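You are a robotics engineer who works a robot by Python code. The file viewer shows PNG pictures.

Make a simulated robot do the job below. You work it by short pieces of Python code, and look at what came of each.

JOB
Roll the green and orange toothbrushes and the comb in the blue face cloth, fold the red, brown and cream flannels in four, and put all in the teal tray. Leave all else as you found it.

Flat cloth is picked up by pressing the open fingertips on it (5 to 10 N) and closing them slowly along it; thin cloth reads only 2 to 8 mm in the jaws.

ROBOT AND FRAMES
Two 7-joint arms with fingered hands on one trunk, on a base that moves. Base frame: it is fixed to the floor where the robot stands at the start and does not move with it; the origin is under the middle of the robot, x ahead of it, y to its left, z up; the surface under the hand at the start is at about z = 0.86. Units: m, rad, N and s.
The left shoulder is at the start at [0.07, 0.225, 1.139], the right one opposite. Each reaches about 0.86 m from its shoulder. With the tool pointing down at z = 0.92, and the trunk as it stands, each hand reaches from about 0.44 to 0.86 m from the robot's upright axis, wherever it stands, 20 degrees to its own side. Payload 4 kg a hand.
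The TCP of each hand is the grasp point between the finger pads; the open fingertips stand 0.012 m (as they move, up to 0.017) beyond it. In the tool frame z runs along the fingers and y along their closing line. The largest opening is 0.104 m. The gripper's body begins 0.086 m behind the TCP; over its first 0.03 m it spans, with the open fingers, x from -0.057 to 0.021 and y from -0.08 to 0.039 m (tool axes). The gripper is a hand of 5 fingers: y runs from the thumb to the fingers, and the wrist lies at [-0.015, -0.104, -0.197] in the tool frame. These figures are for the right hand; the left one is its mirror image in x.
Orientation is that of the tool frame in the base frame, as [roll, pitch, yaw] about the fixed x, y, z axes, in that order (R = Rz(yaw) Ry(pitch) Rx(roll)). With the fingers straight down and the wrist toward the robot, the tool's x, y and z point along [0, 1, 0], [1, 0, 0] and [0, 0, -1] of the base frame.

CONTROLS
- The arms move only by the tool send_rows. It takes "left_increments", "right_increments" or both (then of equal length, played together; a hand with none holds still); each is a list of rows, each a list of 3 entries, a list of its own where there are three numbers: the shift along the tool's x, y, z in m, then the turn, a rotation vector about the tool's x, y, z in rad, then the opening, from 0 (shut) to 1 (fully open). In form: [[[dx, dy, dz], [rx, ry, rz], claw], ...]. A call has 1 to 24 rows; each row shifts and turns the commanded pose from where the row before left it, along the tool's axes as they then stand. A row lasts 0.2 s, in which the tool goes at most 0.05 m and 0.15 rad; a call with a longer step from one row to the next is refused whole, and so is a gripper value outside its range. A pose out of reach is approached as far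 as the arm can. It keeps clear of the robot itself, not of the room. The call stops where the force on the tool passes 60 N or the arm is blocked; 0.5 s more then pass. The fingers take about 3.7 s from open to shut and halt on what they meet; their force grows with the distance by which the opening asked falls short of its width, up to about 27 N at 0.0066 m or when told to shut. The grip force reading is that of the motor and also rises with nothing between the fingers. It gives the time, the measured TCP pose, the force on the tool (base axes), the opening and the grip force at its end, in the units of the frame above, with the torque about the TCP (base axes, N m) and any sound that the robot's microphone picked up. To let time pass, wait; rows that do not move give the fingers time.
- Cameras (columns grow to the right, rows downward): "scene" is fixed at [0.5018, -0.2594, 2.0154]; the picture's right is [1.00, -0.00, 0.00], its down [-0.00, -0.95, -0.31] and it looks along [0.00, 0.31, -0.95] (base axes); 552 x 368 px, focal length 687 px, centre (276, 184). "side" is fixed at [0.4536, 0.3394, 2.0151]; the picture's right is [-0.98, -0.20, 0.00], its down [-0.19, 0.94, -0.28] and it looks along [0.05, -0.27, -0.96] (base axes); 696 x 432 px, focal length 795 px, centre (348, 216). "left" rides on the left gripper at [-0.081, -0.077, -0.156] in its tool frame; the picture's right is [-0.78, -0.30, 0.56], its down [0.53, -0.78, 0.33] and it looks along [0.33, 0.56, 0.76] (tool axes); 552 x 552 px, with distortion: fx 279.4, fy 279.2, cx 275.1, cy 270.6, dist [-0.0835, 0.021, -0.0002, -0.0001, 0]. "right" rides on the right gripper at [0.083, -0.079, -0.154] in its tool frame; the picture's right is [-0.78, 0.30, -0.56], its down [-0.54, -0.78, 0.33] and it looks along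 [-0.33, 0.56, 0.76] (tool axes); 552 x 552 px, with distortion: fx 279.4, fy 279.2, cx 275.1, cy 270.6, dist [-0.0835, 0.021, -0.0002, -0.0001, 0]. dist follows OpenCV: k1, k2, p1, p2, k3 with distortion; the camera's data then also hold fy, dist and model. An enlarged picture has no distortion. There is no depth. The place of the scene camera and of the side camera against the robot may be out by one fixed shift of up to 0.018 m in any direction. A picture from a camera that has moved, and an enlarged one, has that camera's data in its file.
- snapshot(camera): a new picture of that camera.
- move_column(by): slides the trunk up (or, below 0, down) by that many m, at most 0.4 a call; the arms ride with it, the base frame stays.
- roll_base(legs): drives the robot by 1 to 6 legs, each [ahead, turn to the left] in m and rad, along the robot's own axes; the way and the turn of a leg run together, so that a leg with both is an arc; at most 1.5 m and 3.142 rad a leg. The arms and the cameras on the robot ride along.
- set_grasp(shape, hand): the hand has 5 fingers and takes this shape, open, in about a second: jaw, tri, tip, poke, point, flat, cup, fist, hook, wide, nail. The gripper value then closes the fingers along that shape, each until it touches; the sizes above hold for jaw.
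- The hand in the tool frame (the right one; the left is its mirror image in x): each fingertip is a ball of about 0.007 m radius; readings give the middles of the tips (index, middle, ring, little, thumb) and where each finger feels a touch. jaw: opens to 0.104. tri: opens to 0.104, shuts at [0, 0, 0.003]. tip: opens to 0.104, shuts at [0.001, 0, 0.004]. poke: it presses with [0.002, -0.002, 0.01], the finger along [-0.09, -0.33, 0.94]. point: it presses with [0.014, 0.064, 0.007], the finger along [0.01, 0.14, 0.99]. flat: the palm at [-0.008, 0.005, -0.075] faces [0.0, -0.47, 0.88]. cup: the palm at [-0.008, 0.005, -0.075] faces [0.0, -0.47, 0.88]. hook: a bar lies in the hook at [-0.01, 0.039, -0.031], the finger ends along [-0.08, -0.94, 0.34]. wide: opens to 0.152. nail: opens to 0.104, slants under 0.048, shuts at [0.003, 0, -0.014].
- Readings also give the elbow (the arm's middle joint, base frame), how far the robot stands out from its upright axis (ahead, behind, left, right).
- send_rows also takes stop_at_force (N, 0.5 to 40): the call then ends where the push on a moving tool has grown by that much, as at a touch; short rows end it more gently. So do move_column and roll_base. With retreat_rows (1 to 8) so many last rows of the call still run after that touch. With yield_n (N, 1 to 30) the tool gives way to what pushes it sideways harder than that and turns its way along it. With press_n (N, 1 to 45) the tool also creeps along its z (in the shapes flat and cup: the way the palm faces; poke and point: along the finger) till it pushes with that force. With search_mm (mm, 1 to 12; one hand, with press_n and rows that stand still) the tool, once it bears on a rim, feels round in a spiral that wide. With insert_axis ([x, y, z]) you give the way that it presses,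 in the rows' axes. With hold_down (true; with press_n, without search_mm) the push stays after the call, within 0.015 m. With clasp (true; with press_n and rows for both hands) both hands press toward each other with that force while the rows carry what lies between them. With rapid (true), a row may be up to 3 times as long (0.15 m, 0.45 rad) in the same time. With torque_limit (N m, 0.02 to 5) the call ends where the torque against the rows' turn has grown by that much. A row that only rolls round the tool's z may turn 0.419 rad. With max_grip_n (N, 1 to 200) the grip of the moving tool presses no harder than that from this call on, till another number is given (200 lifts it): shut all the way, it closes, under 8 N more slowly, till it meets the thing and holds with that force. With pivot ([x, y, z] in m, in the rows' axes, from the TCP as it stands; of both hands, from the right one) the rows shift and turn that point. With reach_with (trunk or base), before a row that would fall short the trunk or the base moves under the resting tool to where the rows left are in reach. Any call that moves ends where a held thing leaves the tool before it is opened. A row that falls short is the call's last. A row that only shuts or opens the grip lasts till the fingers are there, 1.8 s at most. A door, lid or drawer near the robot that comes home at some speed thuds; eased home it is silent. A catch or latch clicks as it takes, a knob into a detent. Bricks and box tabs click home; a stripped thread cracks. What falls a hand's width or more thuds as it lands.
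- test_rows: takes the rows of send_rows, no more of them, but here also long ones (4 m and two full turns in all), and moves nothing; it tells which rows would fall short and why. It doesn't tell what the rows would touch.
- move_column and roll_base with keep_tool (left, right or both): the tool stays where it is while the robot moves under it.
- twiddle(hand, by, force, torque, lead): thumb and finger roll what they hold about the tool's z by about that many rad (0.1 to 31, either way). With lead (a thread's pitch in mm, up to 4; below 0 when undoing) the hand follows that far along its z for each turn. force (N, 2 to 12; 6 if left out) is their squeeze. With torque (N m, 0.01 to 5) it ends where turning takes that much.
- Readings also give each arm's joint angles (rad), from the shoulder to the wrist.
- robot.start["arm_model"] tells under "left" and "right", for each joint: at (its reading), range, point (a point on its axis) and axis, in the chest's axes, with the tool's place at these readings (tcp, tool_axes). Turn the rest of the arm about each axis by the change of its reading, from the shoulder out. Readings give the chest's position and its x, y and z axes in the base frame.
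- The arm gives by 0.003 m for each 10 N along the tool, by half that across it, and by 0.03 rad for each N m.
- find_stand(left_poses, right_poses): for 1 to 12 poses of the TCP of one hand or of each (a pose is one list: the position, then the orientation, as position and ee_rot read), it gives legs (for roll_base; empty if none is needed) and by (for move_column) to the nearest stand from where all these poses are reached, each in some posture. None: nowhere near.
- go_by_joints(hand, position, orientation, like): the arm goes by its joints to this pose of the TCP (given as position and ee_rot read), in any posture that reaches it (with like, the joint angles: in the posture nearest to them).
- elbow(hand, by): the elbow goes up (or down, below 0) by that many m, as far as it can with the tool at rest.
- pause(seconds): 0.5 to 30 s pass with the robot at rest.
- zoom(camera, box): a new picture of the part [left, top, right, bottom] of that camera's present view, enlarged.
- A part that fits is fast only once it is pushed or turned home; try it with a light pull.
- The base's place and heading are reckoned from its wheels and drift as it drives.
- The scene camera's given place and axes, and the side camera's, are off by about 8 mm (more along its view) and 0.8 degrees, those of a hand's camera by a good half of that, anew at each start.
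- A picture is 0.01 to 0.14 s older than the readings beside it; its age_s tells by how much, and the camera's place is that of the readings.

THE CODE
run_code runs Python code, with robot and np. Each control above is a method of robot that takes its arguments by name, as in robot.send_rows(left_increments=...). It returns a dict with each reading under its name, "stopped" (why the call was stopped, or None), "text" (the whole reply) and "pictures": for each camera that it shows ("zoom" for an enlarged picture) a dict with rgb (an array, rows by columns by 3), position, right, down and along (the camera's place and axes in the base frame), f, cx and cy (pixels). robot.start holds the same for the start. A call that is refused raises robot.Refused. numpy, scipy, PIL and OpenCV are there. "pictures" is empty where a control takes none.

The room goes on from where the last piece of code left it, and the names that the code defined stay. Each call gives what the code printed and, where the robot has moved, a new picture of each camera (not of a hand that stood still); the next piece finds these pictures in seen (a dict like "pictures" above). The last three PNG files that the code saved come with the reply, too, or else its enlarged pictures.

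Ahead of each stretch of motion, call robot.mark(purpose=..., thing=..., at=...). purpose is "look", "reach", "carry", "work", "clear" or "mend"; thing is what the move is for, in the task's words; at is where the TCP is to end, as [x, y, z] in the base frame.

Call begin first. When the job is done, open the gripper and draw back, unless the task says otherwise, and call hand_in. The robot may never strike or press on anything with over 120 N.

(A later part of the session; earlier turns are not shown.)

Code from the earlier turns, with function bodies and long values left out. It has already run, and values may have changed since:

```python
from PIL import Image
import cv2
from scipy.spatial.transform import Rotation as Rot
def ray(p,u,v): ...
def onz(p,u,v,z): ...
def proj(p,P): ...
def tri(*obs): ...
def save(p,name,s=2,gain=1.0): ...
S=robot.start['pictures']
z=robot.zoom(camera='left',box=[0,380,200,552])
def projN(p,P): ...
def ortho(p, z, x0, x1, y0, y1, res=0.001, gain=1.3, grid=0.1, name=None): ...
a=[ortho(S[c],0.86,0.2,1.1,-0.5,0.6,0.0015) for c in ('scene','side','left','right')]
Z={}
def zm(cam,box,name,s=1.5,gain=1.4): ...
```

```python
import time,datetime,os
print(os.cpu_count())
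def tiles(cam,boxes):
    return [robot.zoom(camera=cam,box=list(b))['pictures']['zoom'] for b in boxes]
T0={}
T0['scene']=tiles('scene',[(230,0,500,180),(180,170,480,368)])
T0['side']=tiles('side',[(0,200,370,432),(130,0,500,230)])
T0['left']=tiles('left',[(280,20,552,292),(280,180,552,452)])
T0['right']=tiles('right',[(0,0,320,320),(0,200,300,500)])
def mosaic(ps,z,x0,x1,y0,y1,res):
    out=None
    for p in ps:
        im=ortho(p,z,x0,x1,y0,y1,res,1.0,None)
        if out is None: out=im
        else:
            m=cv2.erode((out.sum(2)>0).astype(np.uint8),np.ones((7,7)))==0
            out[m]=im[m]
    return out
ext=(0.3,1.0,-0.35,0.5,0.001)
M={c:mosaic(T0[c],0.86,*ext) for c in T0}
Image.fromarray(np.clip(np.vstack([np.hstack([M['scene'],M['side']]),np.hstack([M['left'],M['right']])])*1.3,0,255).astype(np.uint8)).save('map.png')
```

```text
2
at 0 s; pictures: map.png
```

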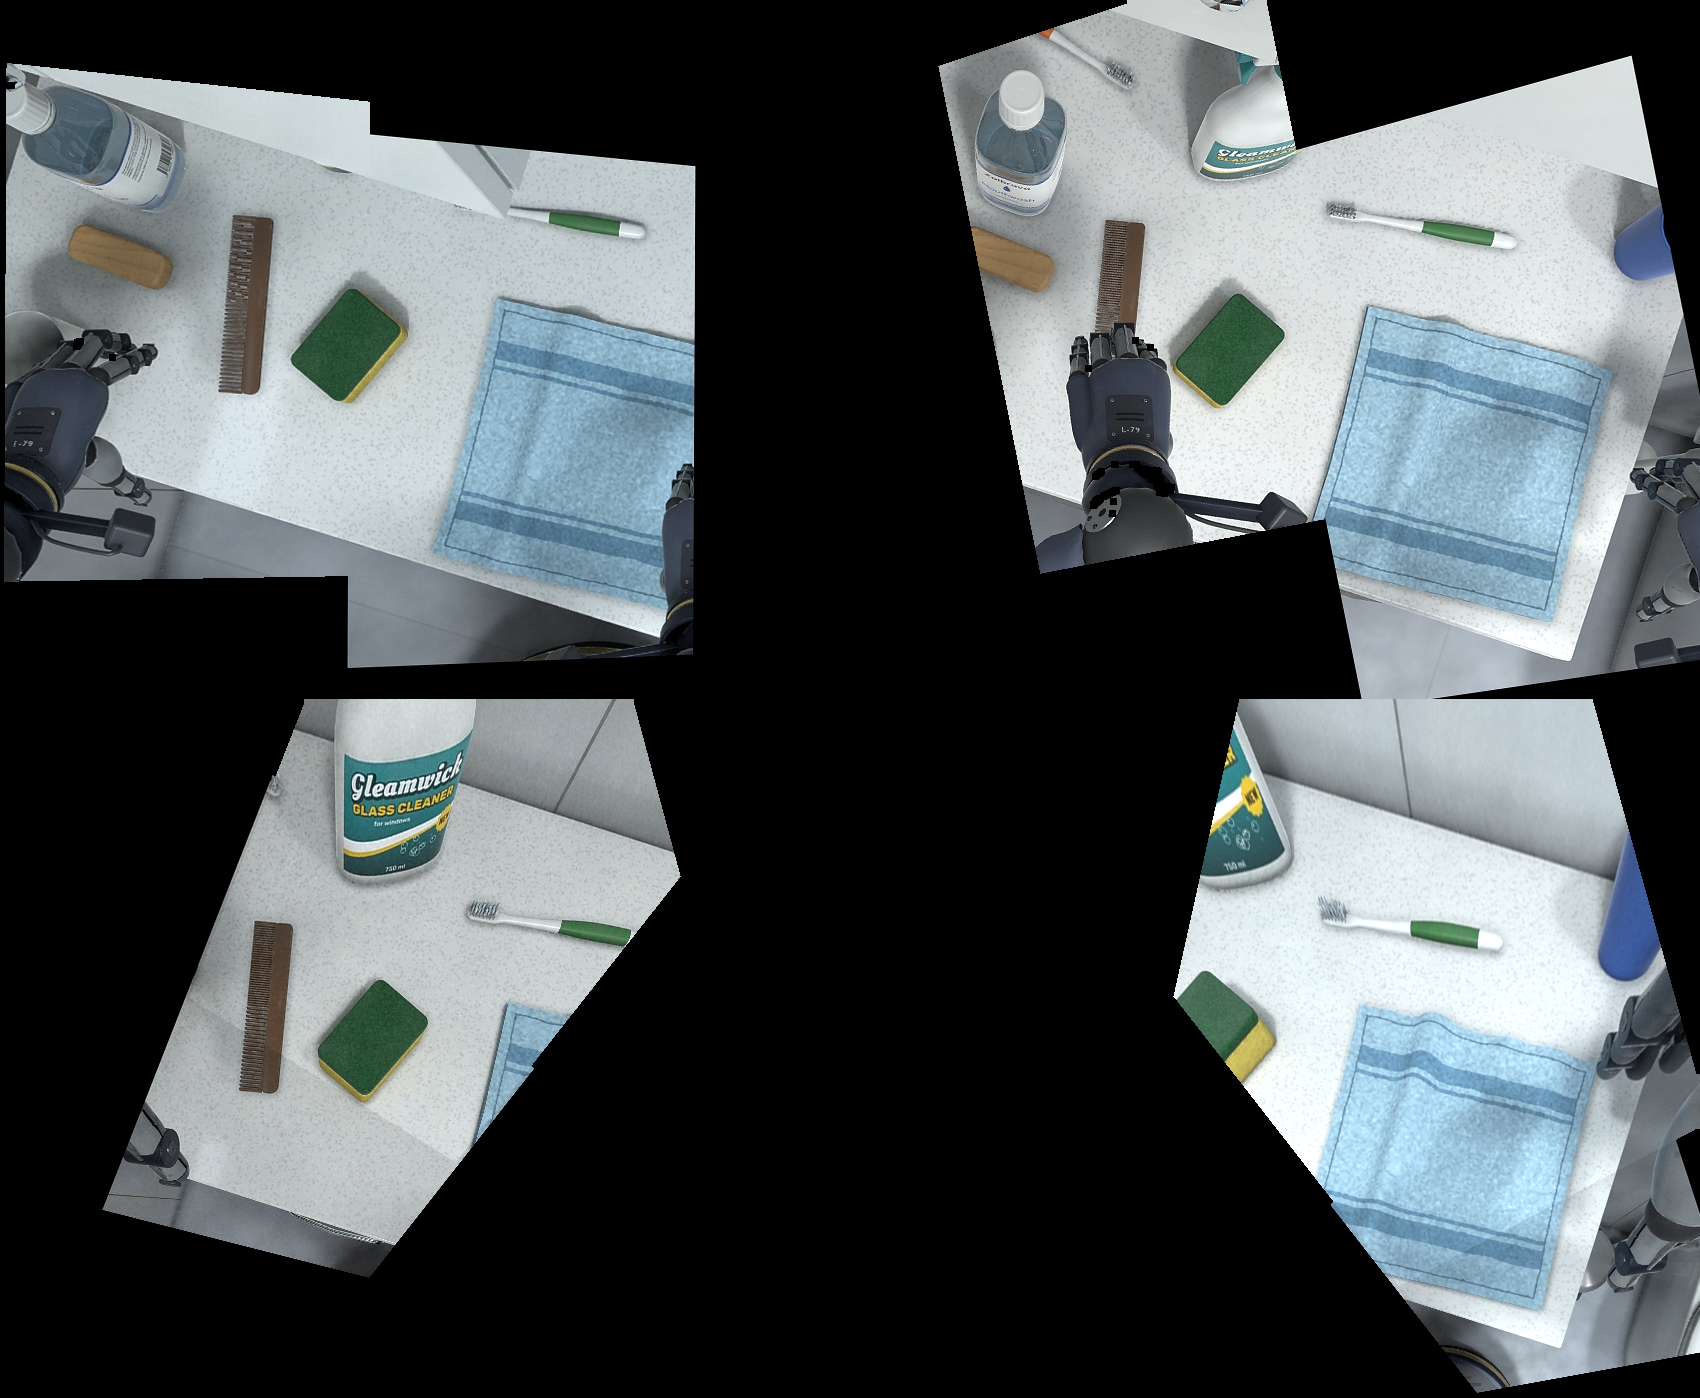

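```python
from scipy.optimize import least_squares
from scipy import ndimage as ndi
CORR={c:np.zeros(6) for c in ('scene','side','left','right')}
def camR(p): 
    R=np.array([p['right'],p['down'],p['along']],float).T
    U,_,Vt=np.linalg.svd(R); return U@Vt
def fix(p,cam,corr=None):
    c=CORR[cam] if corr is None else corr
    R=camR(p); q=dict(p); q['position']=np.array(p['position'])+R@c[:3]
    R2=R@Rot.from_rotvec(c[3:]).as_matrix(); q['right'],q['down'],q['along']=R2.T
    return q
def hp(im):
    g=im.astype(np.float32).mean(2)
    valid=(im.sum(2)>0)
    sat=(im.max(2).astype(int)-im.min(2))/(g+1)
    lo=cv2.GaussianBlur(g,(0,0),4); h=(cv2.GaussianBlur(g,(0,0),0.8)-lo)/(lo+1)
    ok=valid&(cv2.GaussianBlur(sat.astype(np.float32),(0,0),2)<0.13)&(lo>70)&(np.abs(h)<0.11)
    ok=cv2.erode(ok.astype(np.uint8),np.ones((7,7)))>0
    return (h*ok).astype(np.float32),ok
def match(A,B,ext,z,search=30,w=16,step=20,thr=0.55):
    x0,x1,y0,y1,res=ext
    a,ma=hp(A); b,mb=hp(B); out=[]
    H,W=a.shape
    for r in range(w+search,H-w-search,step):
        for c in range(w+search,W-w-search,step):
            if ma[r-w:r+w+1,c-w:c+w+1].mean()<0.97: continue
            t=a[r-w:r+w+1,c-w:c+w+1]
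            if t.std()<0.004: continue
            s=cv2.matchTemplate(b[r-w-search:r+w+1+search,c-w-search:c+w+1+search],t,cv2.TM_CCOEFF_NORMED)
            i,j=np.unravel_index(np.argmax(s),s.shape)
            if s[i,j]<thr or min(i,j)<1 or max(i,j)>2*search-1: continue
            r2,c2=r+i-search,c+j-search
            if mb[r2-w:r2+w+1,c2-w:c2+w+1].mean()<0.9: continue
            di=0.5*(s[i-1,j]-s[i+1,j])/(s[i-1,j]-2*s[i,j]+s[i+1,j]); dj=0.5*(s[i,j-1]-s[i,j+1])/(s[i,j-1]-2*s[i,j]+s[i,j+1])
            out.append([x1-(r+.5)*res,y1-(c+.5)*res,z,x1-(r2+di+.5)*res,y1-(c2+dj+.5)*res,z,s[i,j]])
    return np.array(out).reshape(-1,7)
def tocam(p,P):
    q=(P-np.array(p['position']))@camR(p); return q/q[:,2:3]
PAIRS=[]  # (camA, nominal A, raysA, camB, nominal B, raysB)
def addpair(ca,pa,cb,pb,ext,z=0.86,search=30,thr=0.55,store=None):
    fa=[fix(p,ca) for p in pa]; fb=[fix(p,cb) for p in pb]
    m=match(mosaic(fa,z,*ext),mosaic(fb,z,*ext),ext,z,search,thr=thr)
    if len(m)==0: print(ca,cb,'none'); return m
    d=m[:,3:5]-m[:,:2]; print(ca,cb,len(m),'median shift',np.median(d,0),'sd',d.std(0))
    (PAIRS if store is None else store).append((ca,pa[0],tocam(fa[0],m[:,:3]),cb,pb[0],tocam(fb[0],m[:,3:6])))
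    return m
for a,b in [('scene','side'),('scene','left'),('scene','right'),('side','left'),('side','right'),('left','right')]:
    addpair(a,T0[a],b,T0[b],ext)
def hit(p,rays,z):
    d=rays@camR(p).T; o=np.array(p['position']); return o+d*((z-o[2])/d[:,2:3])
cams=['scene','side','left','right']
def BA(zsig=0.005,z0=0.86,extra=None):
    def f(x):
        C={c:x[6*i:6*i+6] for i,c in enumerate(cams)}; z=x[24]; r=[]
        for ca,pa,ra,cb,pb,rb in PAIRS:
            e=(hit(fix(pa,ca,C[ca]),ra,z)-hit(fix(pb,cb,C[cb]),rb,z))[:,:2].ravel()/0.0005
            r.append(np.sign(e)*np.sqrt(2*np.log1p(e*e/2))*min(1,np.sqrt(40/len(ra))))
        for c in cams:
            s=[0.011,0.011,0.014]+[0.009]*3 if c in('scene','side') else [0.003,0.003,0.004]+[0.005]*3
            r.append(C[c]/np.array(s))
        r.append([(z-z0)/zsig])
        if extra: r.append(extra(C,z))
        return np.concatenate(r)
    x=np.concatenate([CORR[c] for c in cams]+[[z0]])
    s=least_squares(f,x,x_scale=0.01)
    for i,c in enumerate(cams): CORR[c]=s.x[6*i:6*i+6]; print(c,CORR[c])
    z=s.x[24]; print('z',z)
    for ca,pa,ra,cb,pb,rb in PAIRS:
        e=np.linalg.norm(hit(fix(pa,ca),ra,z)-hit(fix(pb,cb),rb,z),axis=1); print(ca,cb,len(e),np.median(e).round(5),end='; ')
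    print(); return z
ZC=BA()
```

```text
scene side 119 median shift [-0.0066 -0.0192] sd [0.0019 0.0014]
scene left 125 median shift [-0.0037 -0.0137] sd [0.0058 0.0048]
scene right 64 median shift [-0.0138 -0.0157] sd [0.0029 0.0049]
side left 113 median shift [-0.0024  0.0076] sd [0.0044 0.005 ]
side right 108 median shift [-0.0062  0.0074] sd [0.0032 0.0052]
left right 64 median shift [-0.0049 -0.0063] sd [0.0007 0.0001]
scene [ 0.0008  0.0121  0.0228 -0.0011  0.0028  0.0074]
side [-0.0063  0.003   0.0186 -0.0018 -0.0036 -0.0053]
left [-0.0038  0.0001 -0.0034  0.0014  0.0001 -0.0045]
right [ 0.0018  0.0012 -0.0004  0.0056  0.0027  0.0055]
z 0.8540341004864409
scene side 119 5e-05; scene left 125 0.00012; scene right 64 0.00012; side left 113 0.00011; side right 108 0.00011; left right 64 7e-05;
at 0 s; pictures: none, as the robot has not moved
```

```python
last=robot.start
def pose(h,r=None):
    r=r or last
    return np.array(r[h+'_position'],float), Rot.from_euler('xyz',r[h+'_ee_rot']).as_matrix()
def tipsW(h,r=None):
    r=r or last; p,R=pose(h,r); return p+np.array(r[h+'_fingertips'])@R.T
def viewtips(cam,P,half,s=1.0,gain=1.8):
    c=proj(fix(S[cam],cam),P.mean(0))
    p=robot.zoom(camera=cam,box=[float(max(0,c[0]-half)),float(max(0,c[1]-half)),float(c[0]+half),float(c[1]+half)])['pictures']['zoom']
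    q=fix(p,cam); im=np.clip(p['rgb']*gain,0,255).astype(np.uint8).copy()
    for X in P:
        u,v=proj(q,X); d=(X-q['position'])@q['along']; cv2.circle(im,(int(round(u)),int(round(v))),int(0.007*q['f']/d),(255,0,0),1)
    return cv2.resize(im,(int(im.shape[1]*500/im.shape[0]),500)),p
L=tipsW('left');Rr=tipsW('right')
ims=[viewtips('left',L[:4],45)[0],viewtips('left',L[4:],45)[0],viewtips('right',Rr[:4],45)[0],viewtips('right',Rr[4:],45)[0]]
Image.fromarray(np.vstack([np.hstack(ims[:2]),np.hstack(ims[2:])])).save('t1.png')
ims=[viewtips('scene',L[:4],30)[0],viewtips('scene',L[4:],30)[0],viewtips('side',Rr[:4],36)[0],viewtips('side',Rr[4:],36)[0]]
Image.fromarray(np.vstack([np.hstack(ims[:2])[:,:1400],np.hstack(ims[2:])[:,:1400]])).save('t2.png')
```

```text
at 0 s; pictures: t1.png, t2.png
```

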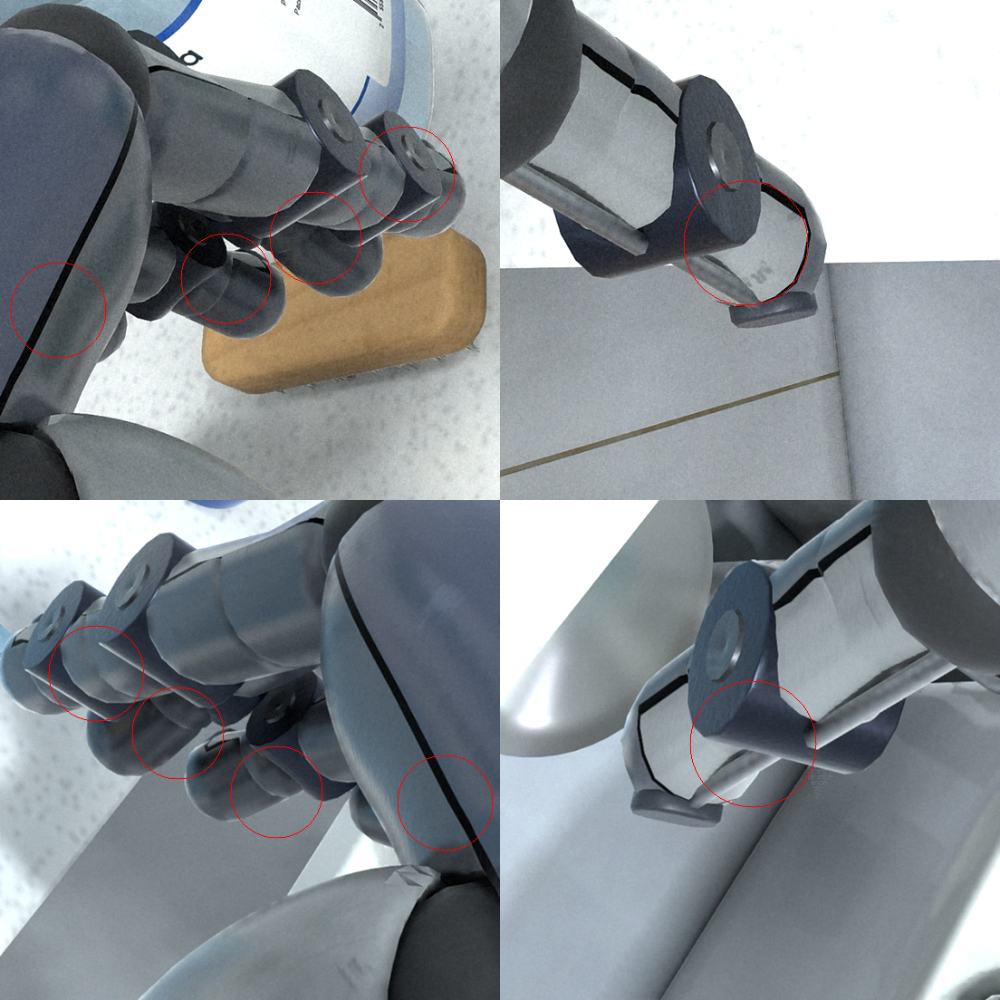

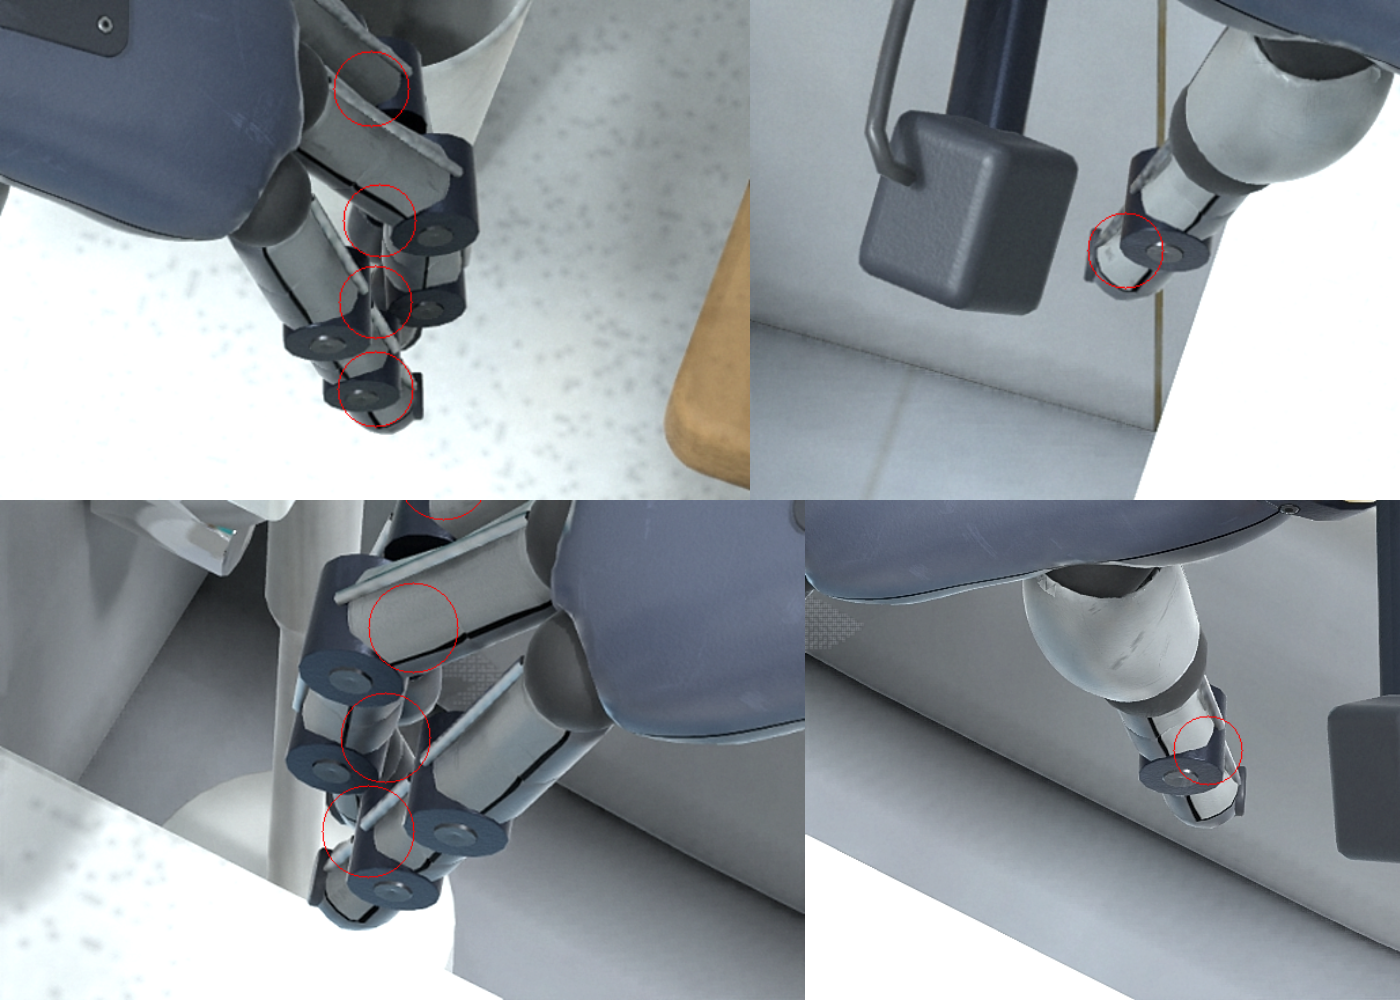

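```python
OBS=[]  # (cam, nominal picture, world point, ray in camera)
def addoff(cam,X,du,dv,r,nom=None):
    nom=nom or S[cam]
    q=fix(nom,cam); c=(X-q['position'])@camR(q)
    c2=c+np.array([du/r*0.007,dv/r*0.007,0]); OBS.append((cam,nom,X,c2/c2[2]))
addoff('left',L[1],21,12,46);addoff('left',L[2],15,14,45);addoff('left',L[0],13,15,47);addoff('left',L[4],17,5,62)
addoff('right',Rr[1],-47,-3,46);addoff('right',Rr[2],-45,-15,46);addoff('right',Rr[0],-48,-5,47);addoff('right',Rr[4],-67,1,62)
addoff('scene',L[0],7,8,37);addoff('scene',L[4],2,10,37);addoff('side',Rr[0],-8,53,46);addoff('side',Rr[4],-3,44,34)
def tipres(C,z):
    r=[]
    for cam,nom,X,rr in OBS:
        q=fix(nom,cam,C[cam]); c=(X-q['position'])@camR(q); r+=list((c[:2]-rr[:2]*c[2])/0.001)
    return np.array(r)
ZC=BA(extra=tipres); print(tipres(CORR,ZC).round(1))
```

```text
scene [ 0.0004  0.0136  0.0076 -0.0012  0.0031  0.0033]
side [-0.0059 -0.0026  0.0043 -0.0032 -0.0037 -0.0095]
left [-0.0055 -0.0027 -0.0089 -0.001  -0.0014 -0.0075]
right [ 0.009   0.0026 -0.0027  0.0082  0.0012  0.0026]
z 0.8563528406856292
scene side 119 6e-05; scene left 125 0.00013; scene right 64 0.00013; side left 113 0.00011; side right 108 0.00011; left right 64 7e-05; 
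[-0.8  0.4  0.4 -0.1  0.2  0.3 -1.1 -1.   0.2 -0.2 -0.3  1.6  0.3  0.1
  0.7 -2.2 -2.3 -0.1  0.4 -0.9  1.5 -0.7 -0.7 -1.4]
at 0 s; pictures: none, as the robot has not moved
```

```python
F={c:fix(S[c],c) for c in cams}
e1=onz(F['side'],489,100.5,ZC); e2=onz(F['left'],197,414.5,ZC); print(e1,e2)
TH=np.arctan2(-(e2-e1)[0],(e2-e1)[1]); print(np.degrees(TH))
RC=Rot.from_euler('z',TH).as_matrix()
def W(u,v,z): return RC@np.array([u,v,z],float)
def UV(P): return np.array(P)@RC
def orthoC(ps,z,u0,u1,v0,v1,res=0.001,gain=1.2,grid=0.05,name=None,R=None):
    R=RC if R is None else R
    if isinstance(ps,dict): ps=[ps]
    H=int((u1-u0)/res); Wd=int((v1-v0)/res)
    X=u1-(np.arange(H)+.5)*res; Y=v1-(np.arange(Wd)+.5)*res
    P=np.stack(np.broadcast_arrays(X[:,None],Y[None,:],z),-1).astype(float)@R.T
    out=np.zeros((H,Wd,3),np.uint8); done=np.zeros((H,Wd),bool)
    for p in ps:
        u,v=projN(p,P); ok=(u>=0)&(v>=0)&(u<p['rgb'].shape[1]-1)&(v<p['rgb'].shape[0]-1)&~done
        im=cv2.remap(p['rgb'],u.astype(np.float32),v.astype(np.float32),cv2.INTER_CUBIC)
        out[ok]=im[ok]; done|=ok
    im=np.clip(out*gain,0,255).astype(np.uint8).copy()
    if grid:
        ov=im.copy()
        for x in np.arange(np.ceil(u0/grid)*grid,u1,grid):
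            r=int((u1-x)/res); cv2.line(ov,(0,r),(Wd,r),(255,255,0),1)
        for y in np.arange(np.ceil(v0/grid)*grid,v1,grid):
            c=int((v1-y)/res); cv2.line(ov,(c,0),(c,H),(255,255,0),1)
        im=cv2.addWeighted(im,0.6,ov,0.4,0)
        for x in np.arange(np.ceil(u0/grid)*grid,u1,grid): cv2.putText(im,f'{x:.2f}',(2,int((u1-x)/res)-2),0,0.4,(255,0,0),1)
        for y in np.arange(np.ceil(v0/grid)*grid,v1,grid): cv2.putText(im,f'{y:.2f}',(int((v1-y)/res)+2,12),0,0.4,(255,0,0),1)
    if name: Image.fromarray(im).save(name)
    return im
orthoC([fix(p,'side') for p in T0['side']]+[F['side']],ZC+0.004,0.35,0.95,-0.15,0.72,0.0007,name='m1.png')
orthoC([fix(p,'scene') for p in T0['scene']]+[F['scene']],ZC+0.004,0.35,0.95,-0.15,0.72,0.0007,name='m2.png')
orthoC([fix(p,'left') for p in [Z['lA']]+T0['left']]+[F['left']],ZC+0.004,0.35,0.95,-0.15,0.72,0.0007,name='m3.png')
sA=fix(Z['sA'],'side'); lA=fix(Z['lA'],'left')
def T(*o): X,e=tri(*o); return UV(X),e
print('mouthwash cap top',T((sA,64,337),(lA,57.5,178)))
print('orange grip start',T((sA,8,290),(lA,251.5,202)))
print('orange head',T((sA,80,220),(lA,316,177)))
print('comb corner',T((sA,232.5,270),(lA,358.5,296)))
print('green grip start',T((F['side'],199.5,135),(F['left'],484,104),(F['right'],205.5,116),(F['scene'],440.7,279)))
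print('green grip end',T((F['side'],217,96),(F['left'],545,70),(F['right'],239,148),(F['scene'],438,321)))
print('spray nozzle collar',T((F['side'],78,196),(F['left'],283,38)))
print('cup top',T((F['right'],347,179),(F['side'],232,-25)))
# cabinet bottom front edge
o,d=ray(F['scene'],440.5,252); o2,da=ray(F['side'],211,0); _,db=ray(F['side'],0,306); n=np.cross(da,db); t=(o2-o)@n/(d@n); print('cabinet corner',UV(o+t*d))
```

```text
[ 0.3514 -0.2187  0.8564] [0.5919 0.545  0.8564]
-17.482314903444653
mouthwash cap top (array([0.6897, 0.5685, 1.0732]), [0.0, 0.0])
orange grip start (array([0.8354, 0.5845, 0.8603]), [0.0004, 0.0004])
orange head (array([0.8145, 0.5019, 0.8672]), [0.0009, 0.0009])
comb corner (array([0.6753, 0.4732, 0.8586]), [0.0002, 0.0002])
green grip start (array([0.7653, 0.1721, 0.8623]), [0.0002, 0.0007, 0.0004, 0.0006])
green grip end (array([0.7758, 0.1025, 0.8626]), [0.0007, 0.0021, 0.0004, 0.0011])
spray nozzle collar (array([0.775 , 0.3646, 1.0738]), [0.0024, 0.0024])
cup top (array([ 0.8297, -0.0497,  0.947 ]), [0.0027, 0.0027])
cabinet corner [0.6858 0.1025 1.2677]
at 0 s; pictures: m1.png, m2.png, m3.png
```

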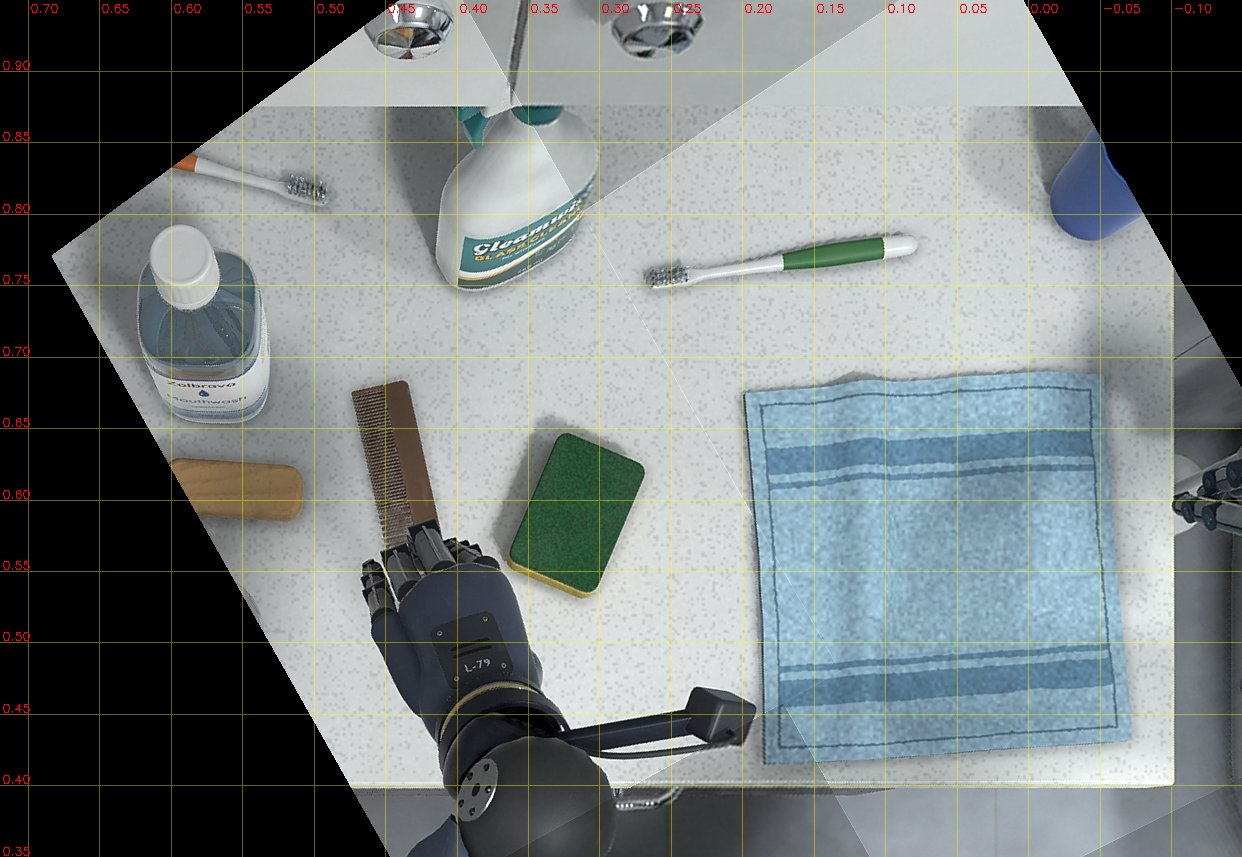

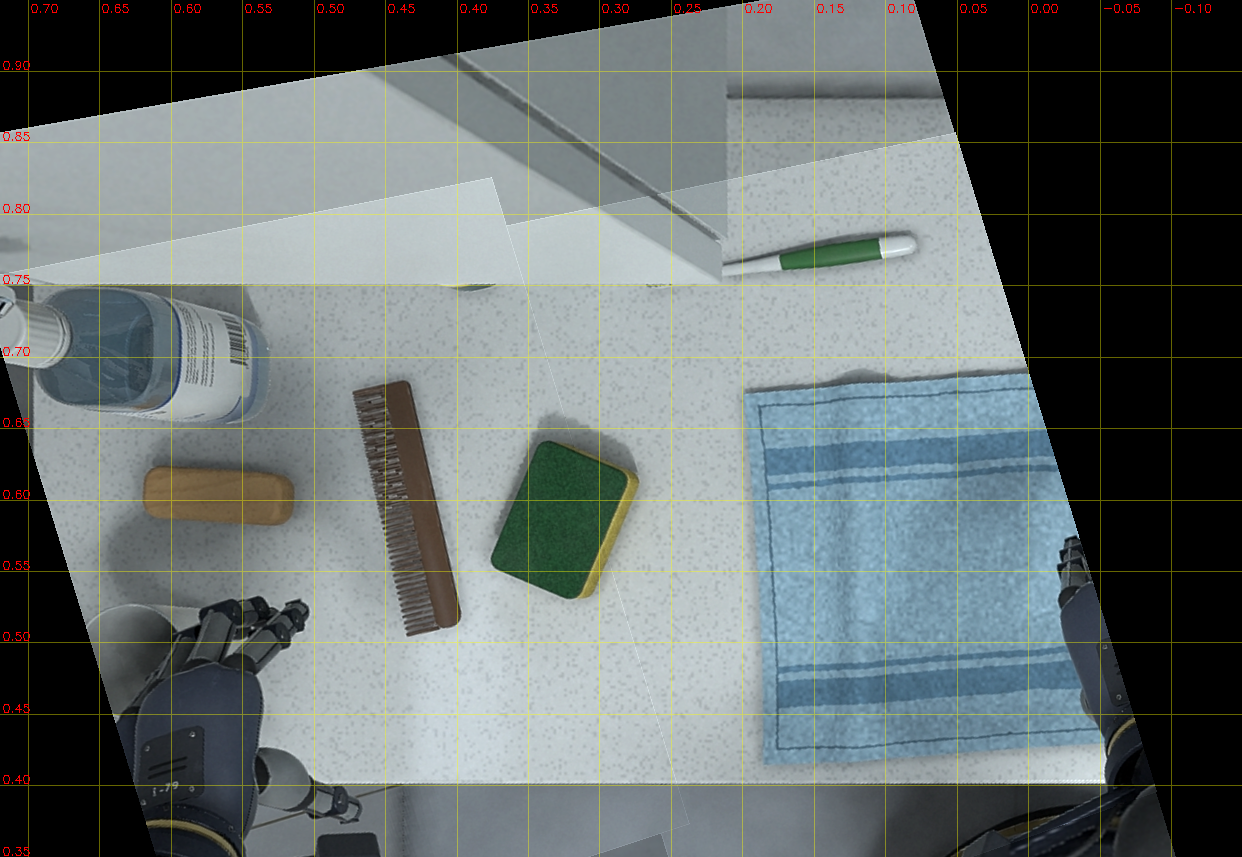

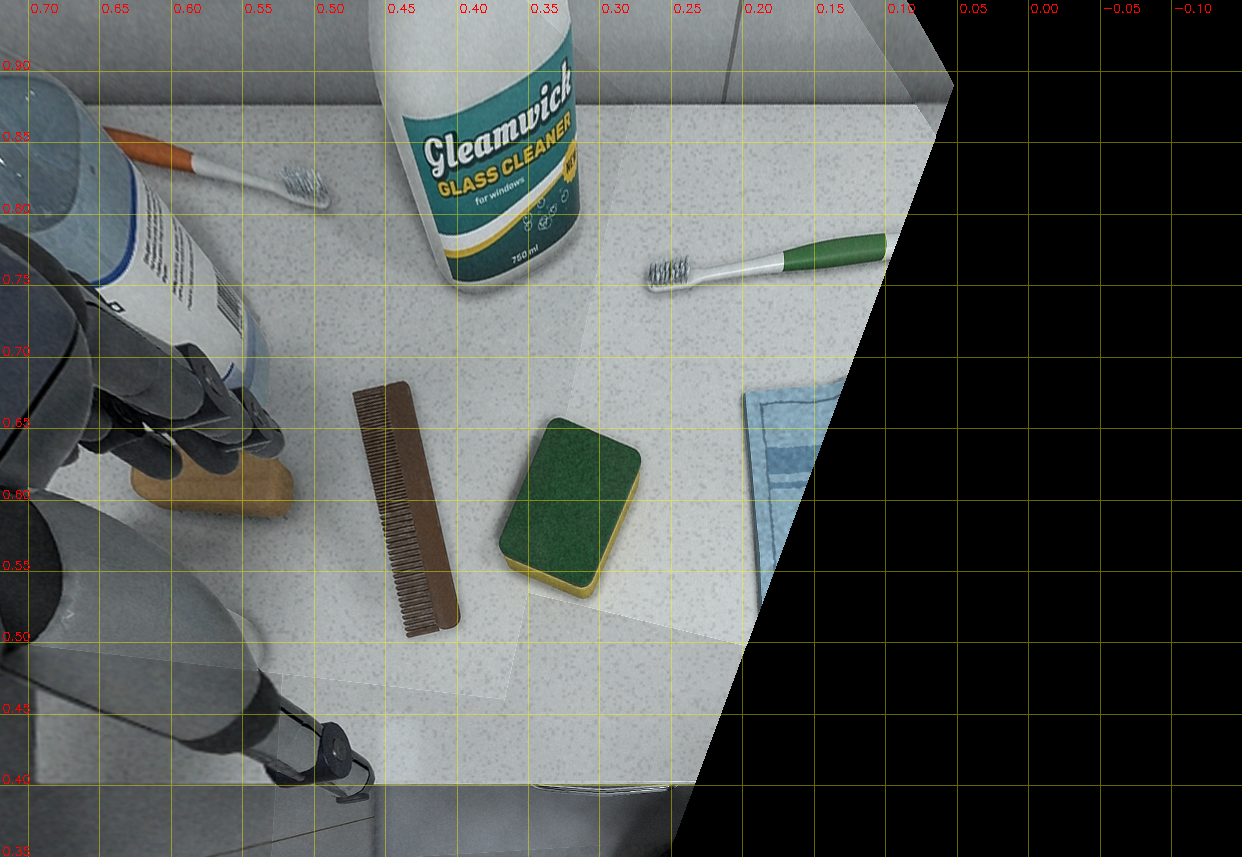

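```python
AM={h:{k:np.array(v) for k,v in robot.start['arm_model'][h].items()} for h in ('left','right')}
def rodr(a,t):
    K=np.array([[0,-a[2],a[1]],[a[2],0,-a[0]],[-a[1],a[0],0]]); return np.eye(3)+np.sin(t)*K+(1-np.cos(t))*K@K
for h in AM: AM[h]['axis']=AM[h]['axis']/np.linalg.norm(AM[h]['axis'],axis=1)[:,None]
def fk(h,q):
    m=AM[h]; R=np.eye(3); t=np.zeros(3); pts=[]; ax=[]
    for i in range(7):
        pts.append(R@m['point'][i]+t); ax.append(R@m['axis'][i])
        Ri=rodr(m['axis'][i],q[i]-m['at'][i]); t=t+R@(m['point'][i]-Ri@m['point'][i]); R=R@Ri
    return R@m['tcp']+t, R@m['tool_axes'].T, np.array(pts), np.array(ax)
def handspheres(h,op=0.104):
    g=op/2+0.007; s=[]
    Wr=np.array([-0.015,-0.104,-0.197]); a=np.array([0,0.6,0.8])
    s.append((*Wr,0.039)); s.append((*(Wr+a*0.035),0.034)); s.append((*(Wr+a*0.06),0.034))
    for x in (-0.040,-0.017,0.004):
        for y,z in ((-0.045,-0.128),(-0.022,-0.113),(0.0,-0.10),(0.02,-0.085)):
            s.append((x,y,z,0.019))
    for x,zt,gy in ((0.006,0.004,0),(-0.011,0.004,0),(-0.028,0.0,0),(-0.043,-0.014,0.002)):
        xb={0.006:0.011,-0.011:-0.008,-0.028:-0.028,-0.043:-0.047}[x]
        mcp=np.array([xb,0.032,-0.075]); tip=np.array([x,g+gy,zt]); pip=np.array([(xb+x)/2,0.030+0.55*g,-0.04])
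        for t in (0,0.5,1): s.append((*(mcp+(pip-mcp)*t),0.0105))
        s.append((*(pip+(tip-pip)*0.5+np.array([0,0.003,0])),0.0095)); s.append((*tip,0.0075))
    tb=np.array([0.002,-0.04,-0.10]); tt=np.array([0,-g,0.003]); tm=np.array([0.002,-0.030-0.35*g,-0.05])
    s.append((*tb,0.02)); s.append((*((tb+tm)/2),0.018)); s.append((*tm,0.014)); s.append((*((tm+tt)/2),0.010)); s.append((*tt,0.008))
    c=np.array([0.087,-0.086,-0.164]); s.append((*c,0.021)); b=Wr+a*0.035
    for t in (0.35,0.55,0.75): s.append((*(b+(c-b)*t),0.011))
    s=np.array(s)
    if h=='left': s[:,0]*=-1
    return s
def armspheres(pts):
    sh,el,wr=pts[1],pts[3],pts[5]
    return np.array([(*(sh+(el-sh)*t),0.055) for t in (0.3,0.55,0.8,1)]+[(*(el+(wr-el)*t),r) for t,r in((0.2,0.05),(0.4,0.047),(0.55,0.043),(0.7,0.04),(0.85,0.038))])
def chest(r=None):
    r=r or last; return np.array(r['chest position']),np.array(r['chest axes']).T
def overlay(p,h,r=None,s=2,gain=1.5):
    r=r or last
    im=cv2.resize(np.clip(p['rgb']*gain,0,255).astype(np.uint8),None,fx=s,fy=s,interpolation=cv2.INTER_CUBIC)
    P,R=pose(h,r); hs=handspheres(h,r[h+'_gripper_width']); hs[:,:3]=hs[:,:3]@R.T+P
    c,Rc=chest(r); a=armspheres(fk(h,r[h+'_joint angles'])[2]@Rc.T+c)
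    for X in np.vstack([hs,a]):
        u,v=proj(p,X[:3]); d=(X[:3]-p['position'])@p['along']
        if d>0.03: cv2.circle(im,(int((u+.5)*s),int((v+.5)*s)),int(X[3]*p['f']/d*s),(255,60,60),1)
    return im
p=fix(robot.zoom(camera='side',box=[190,230,470,432])['pictures']['zoom'],'side'); Image.fromarray(overlay(p,'left')).save('o1.png')
p=fix(robot.zoom(camera='scene',box=[220,0,380,100])['pictures']['zoom'],'scene'); Image.fromarray(overlay(p,'left')).save('o2.png')
p=fix(robot.zoom(camera='side',box=[360,0,540,90])['pictures']['zoom'],'side'); Image.fromarray(overlay(p,'right')).save('o3.png')
print(fk('left',last['left_joint angles'])[:2])
print('trigger',T((sA,126,92),(F['left'],264,77)))
for uv in [(217,36),(228,46),(222,20),(303,0),(283,38),(265,76),(296,75),(298,135),(335,179),(377,135),(359,88)]:
    o,d=ray(F['left'],*uv); o=UV(o); d=UV(d); n=np.array([0.93,0.37,0]); t=(np.array([0.778,0.364,0])-o)@n/(d@n); print(uv,o+t*d)
```

```text
(array([ 0.5662,  0.2392, -0.0882]), array([[-0.0021,  1.    , -0.0012],
       [ 1.    ,  0.0021,  0.0005],
       [ 0.0005, -0.0012, -1.    ]]))
trigger (array([0.7602, 0.3991, 1.059 ]), [0.0007, 0.0007])
(217, 36) [0.7581 0.4141 1.1225]
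(228, 46) [0.7591 0.4115 1.1085]
(222, 20) [0.763  0.4018 1.1287]
(303, 0) [0.792  0.3289 1.086 ]
(283, 38) [0.7785 0.3628 1.0732]
(265, 76) [0.764  0.3993 1.0573]
(296, 75) [0.7753 0.3708 1.0313]
(298, 135) [0.7606 0.4078 0.9642]
(335, 179) [0.7634 0.4006 0.8462]
(377, 135) [0.7979 0.3139 0.8635]
(359, 88) [0.7985 0.3124 0.9551]
at 0 s; pictures: o1.png, o2.png, o3.png
```

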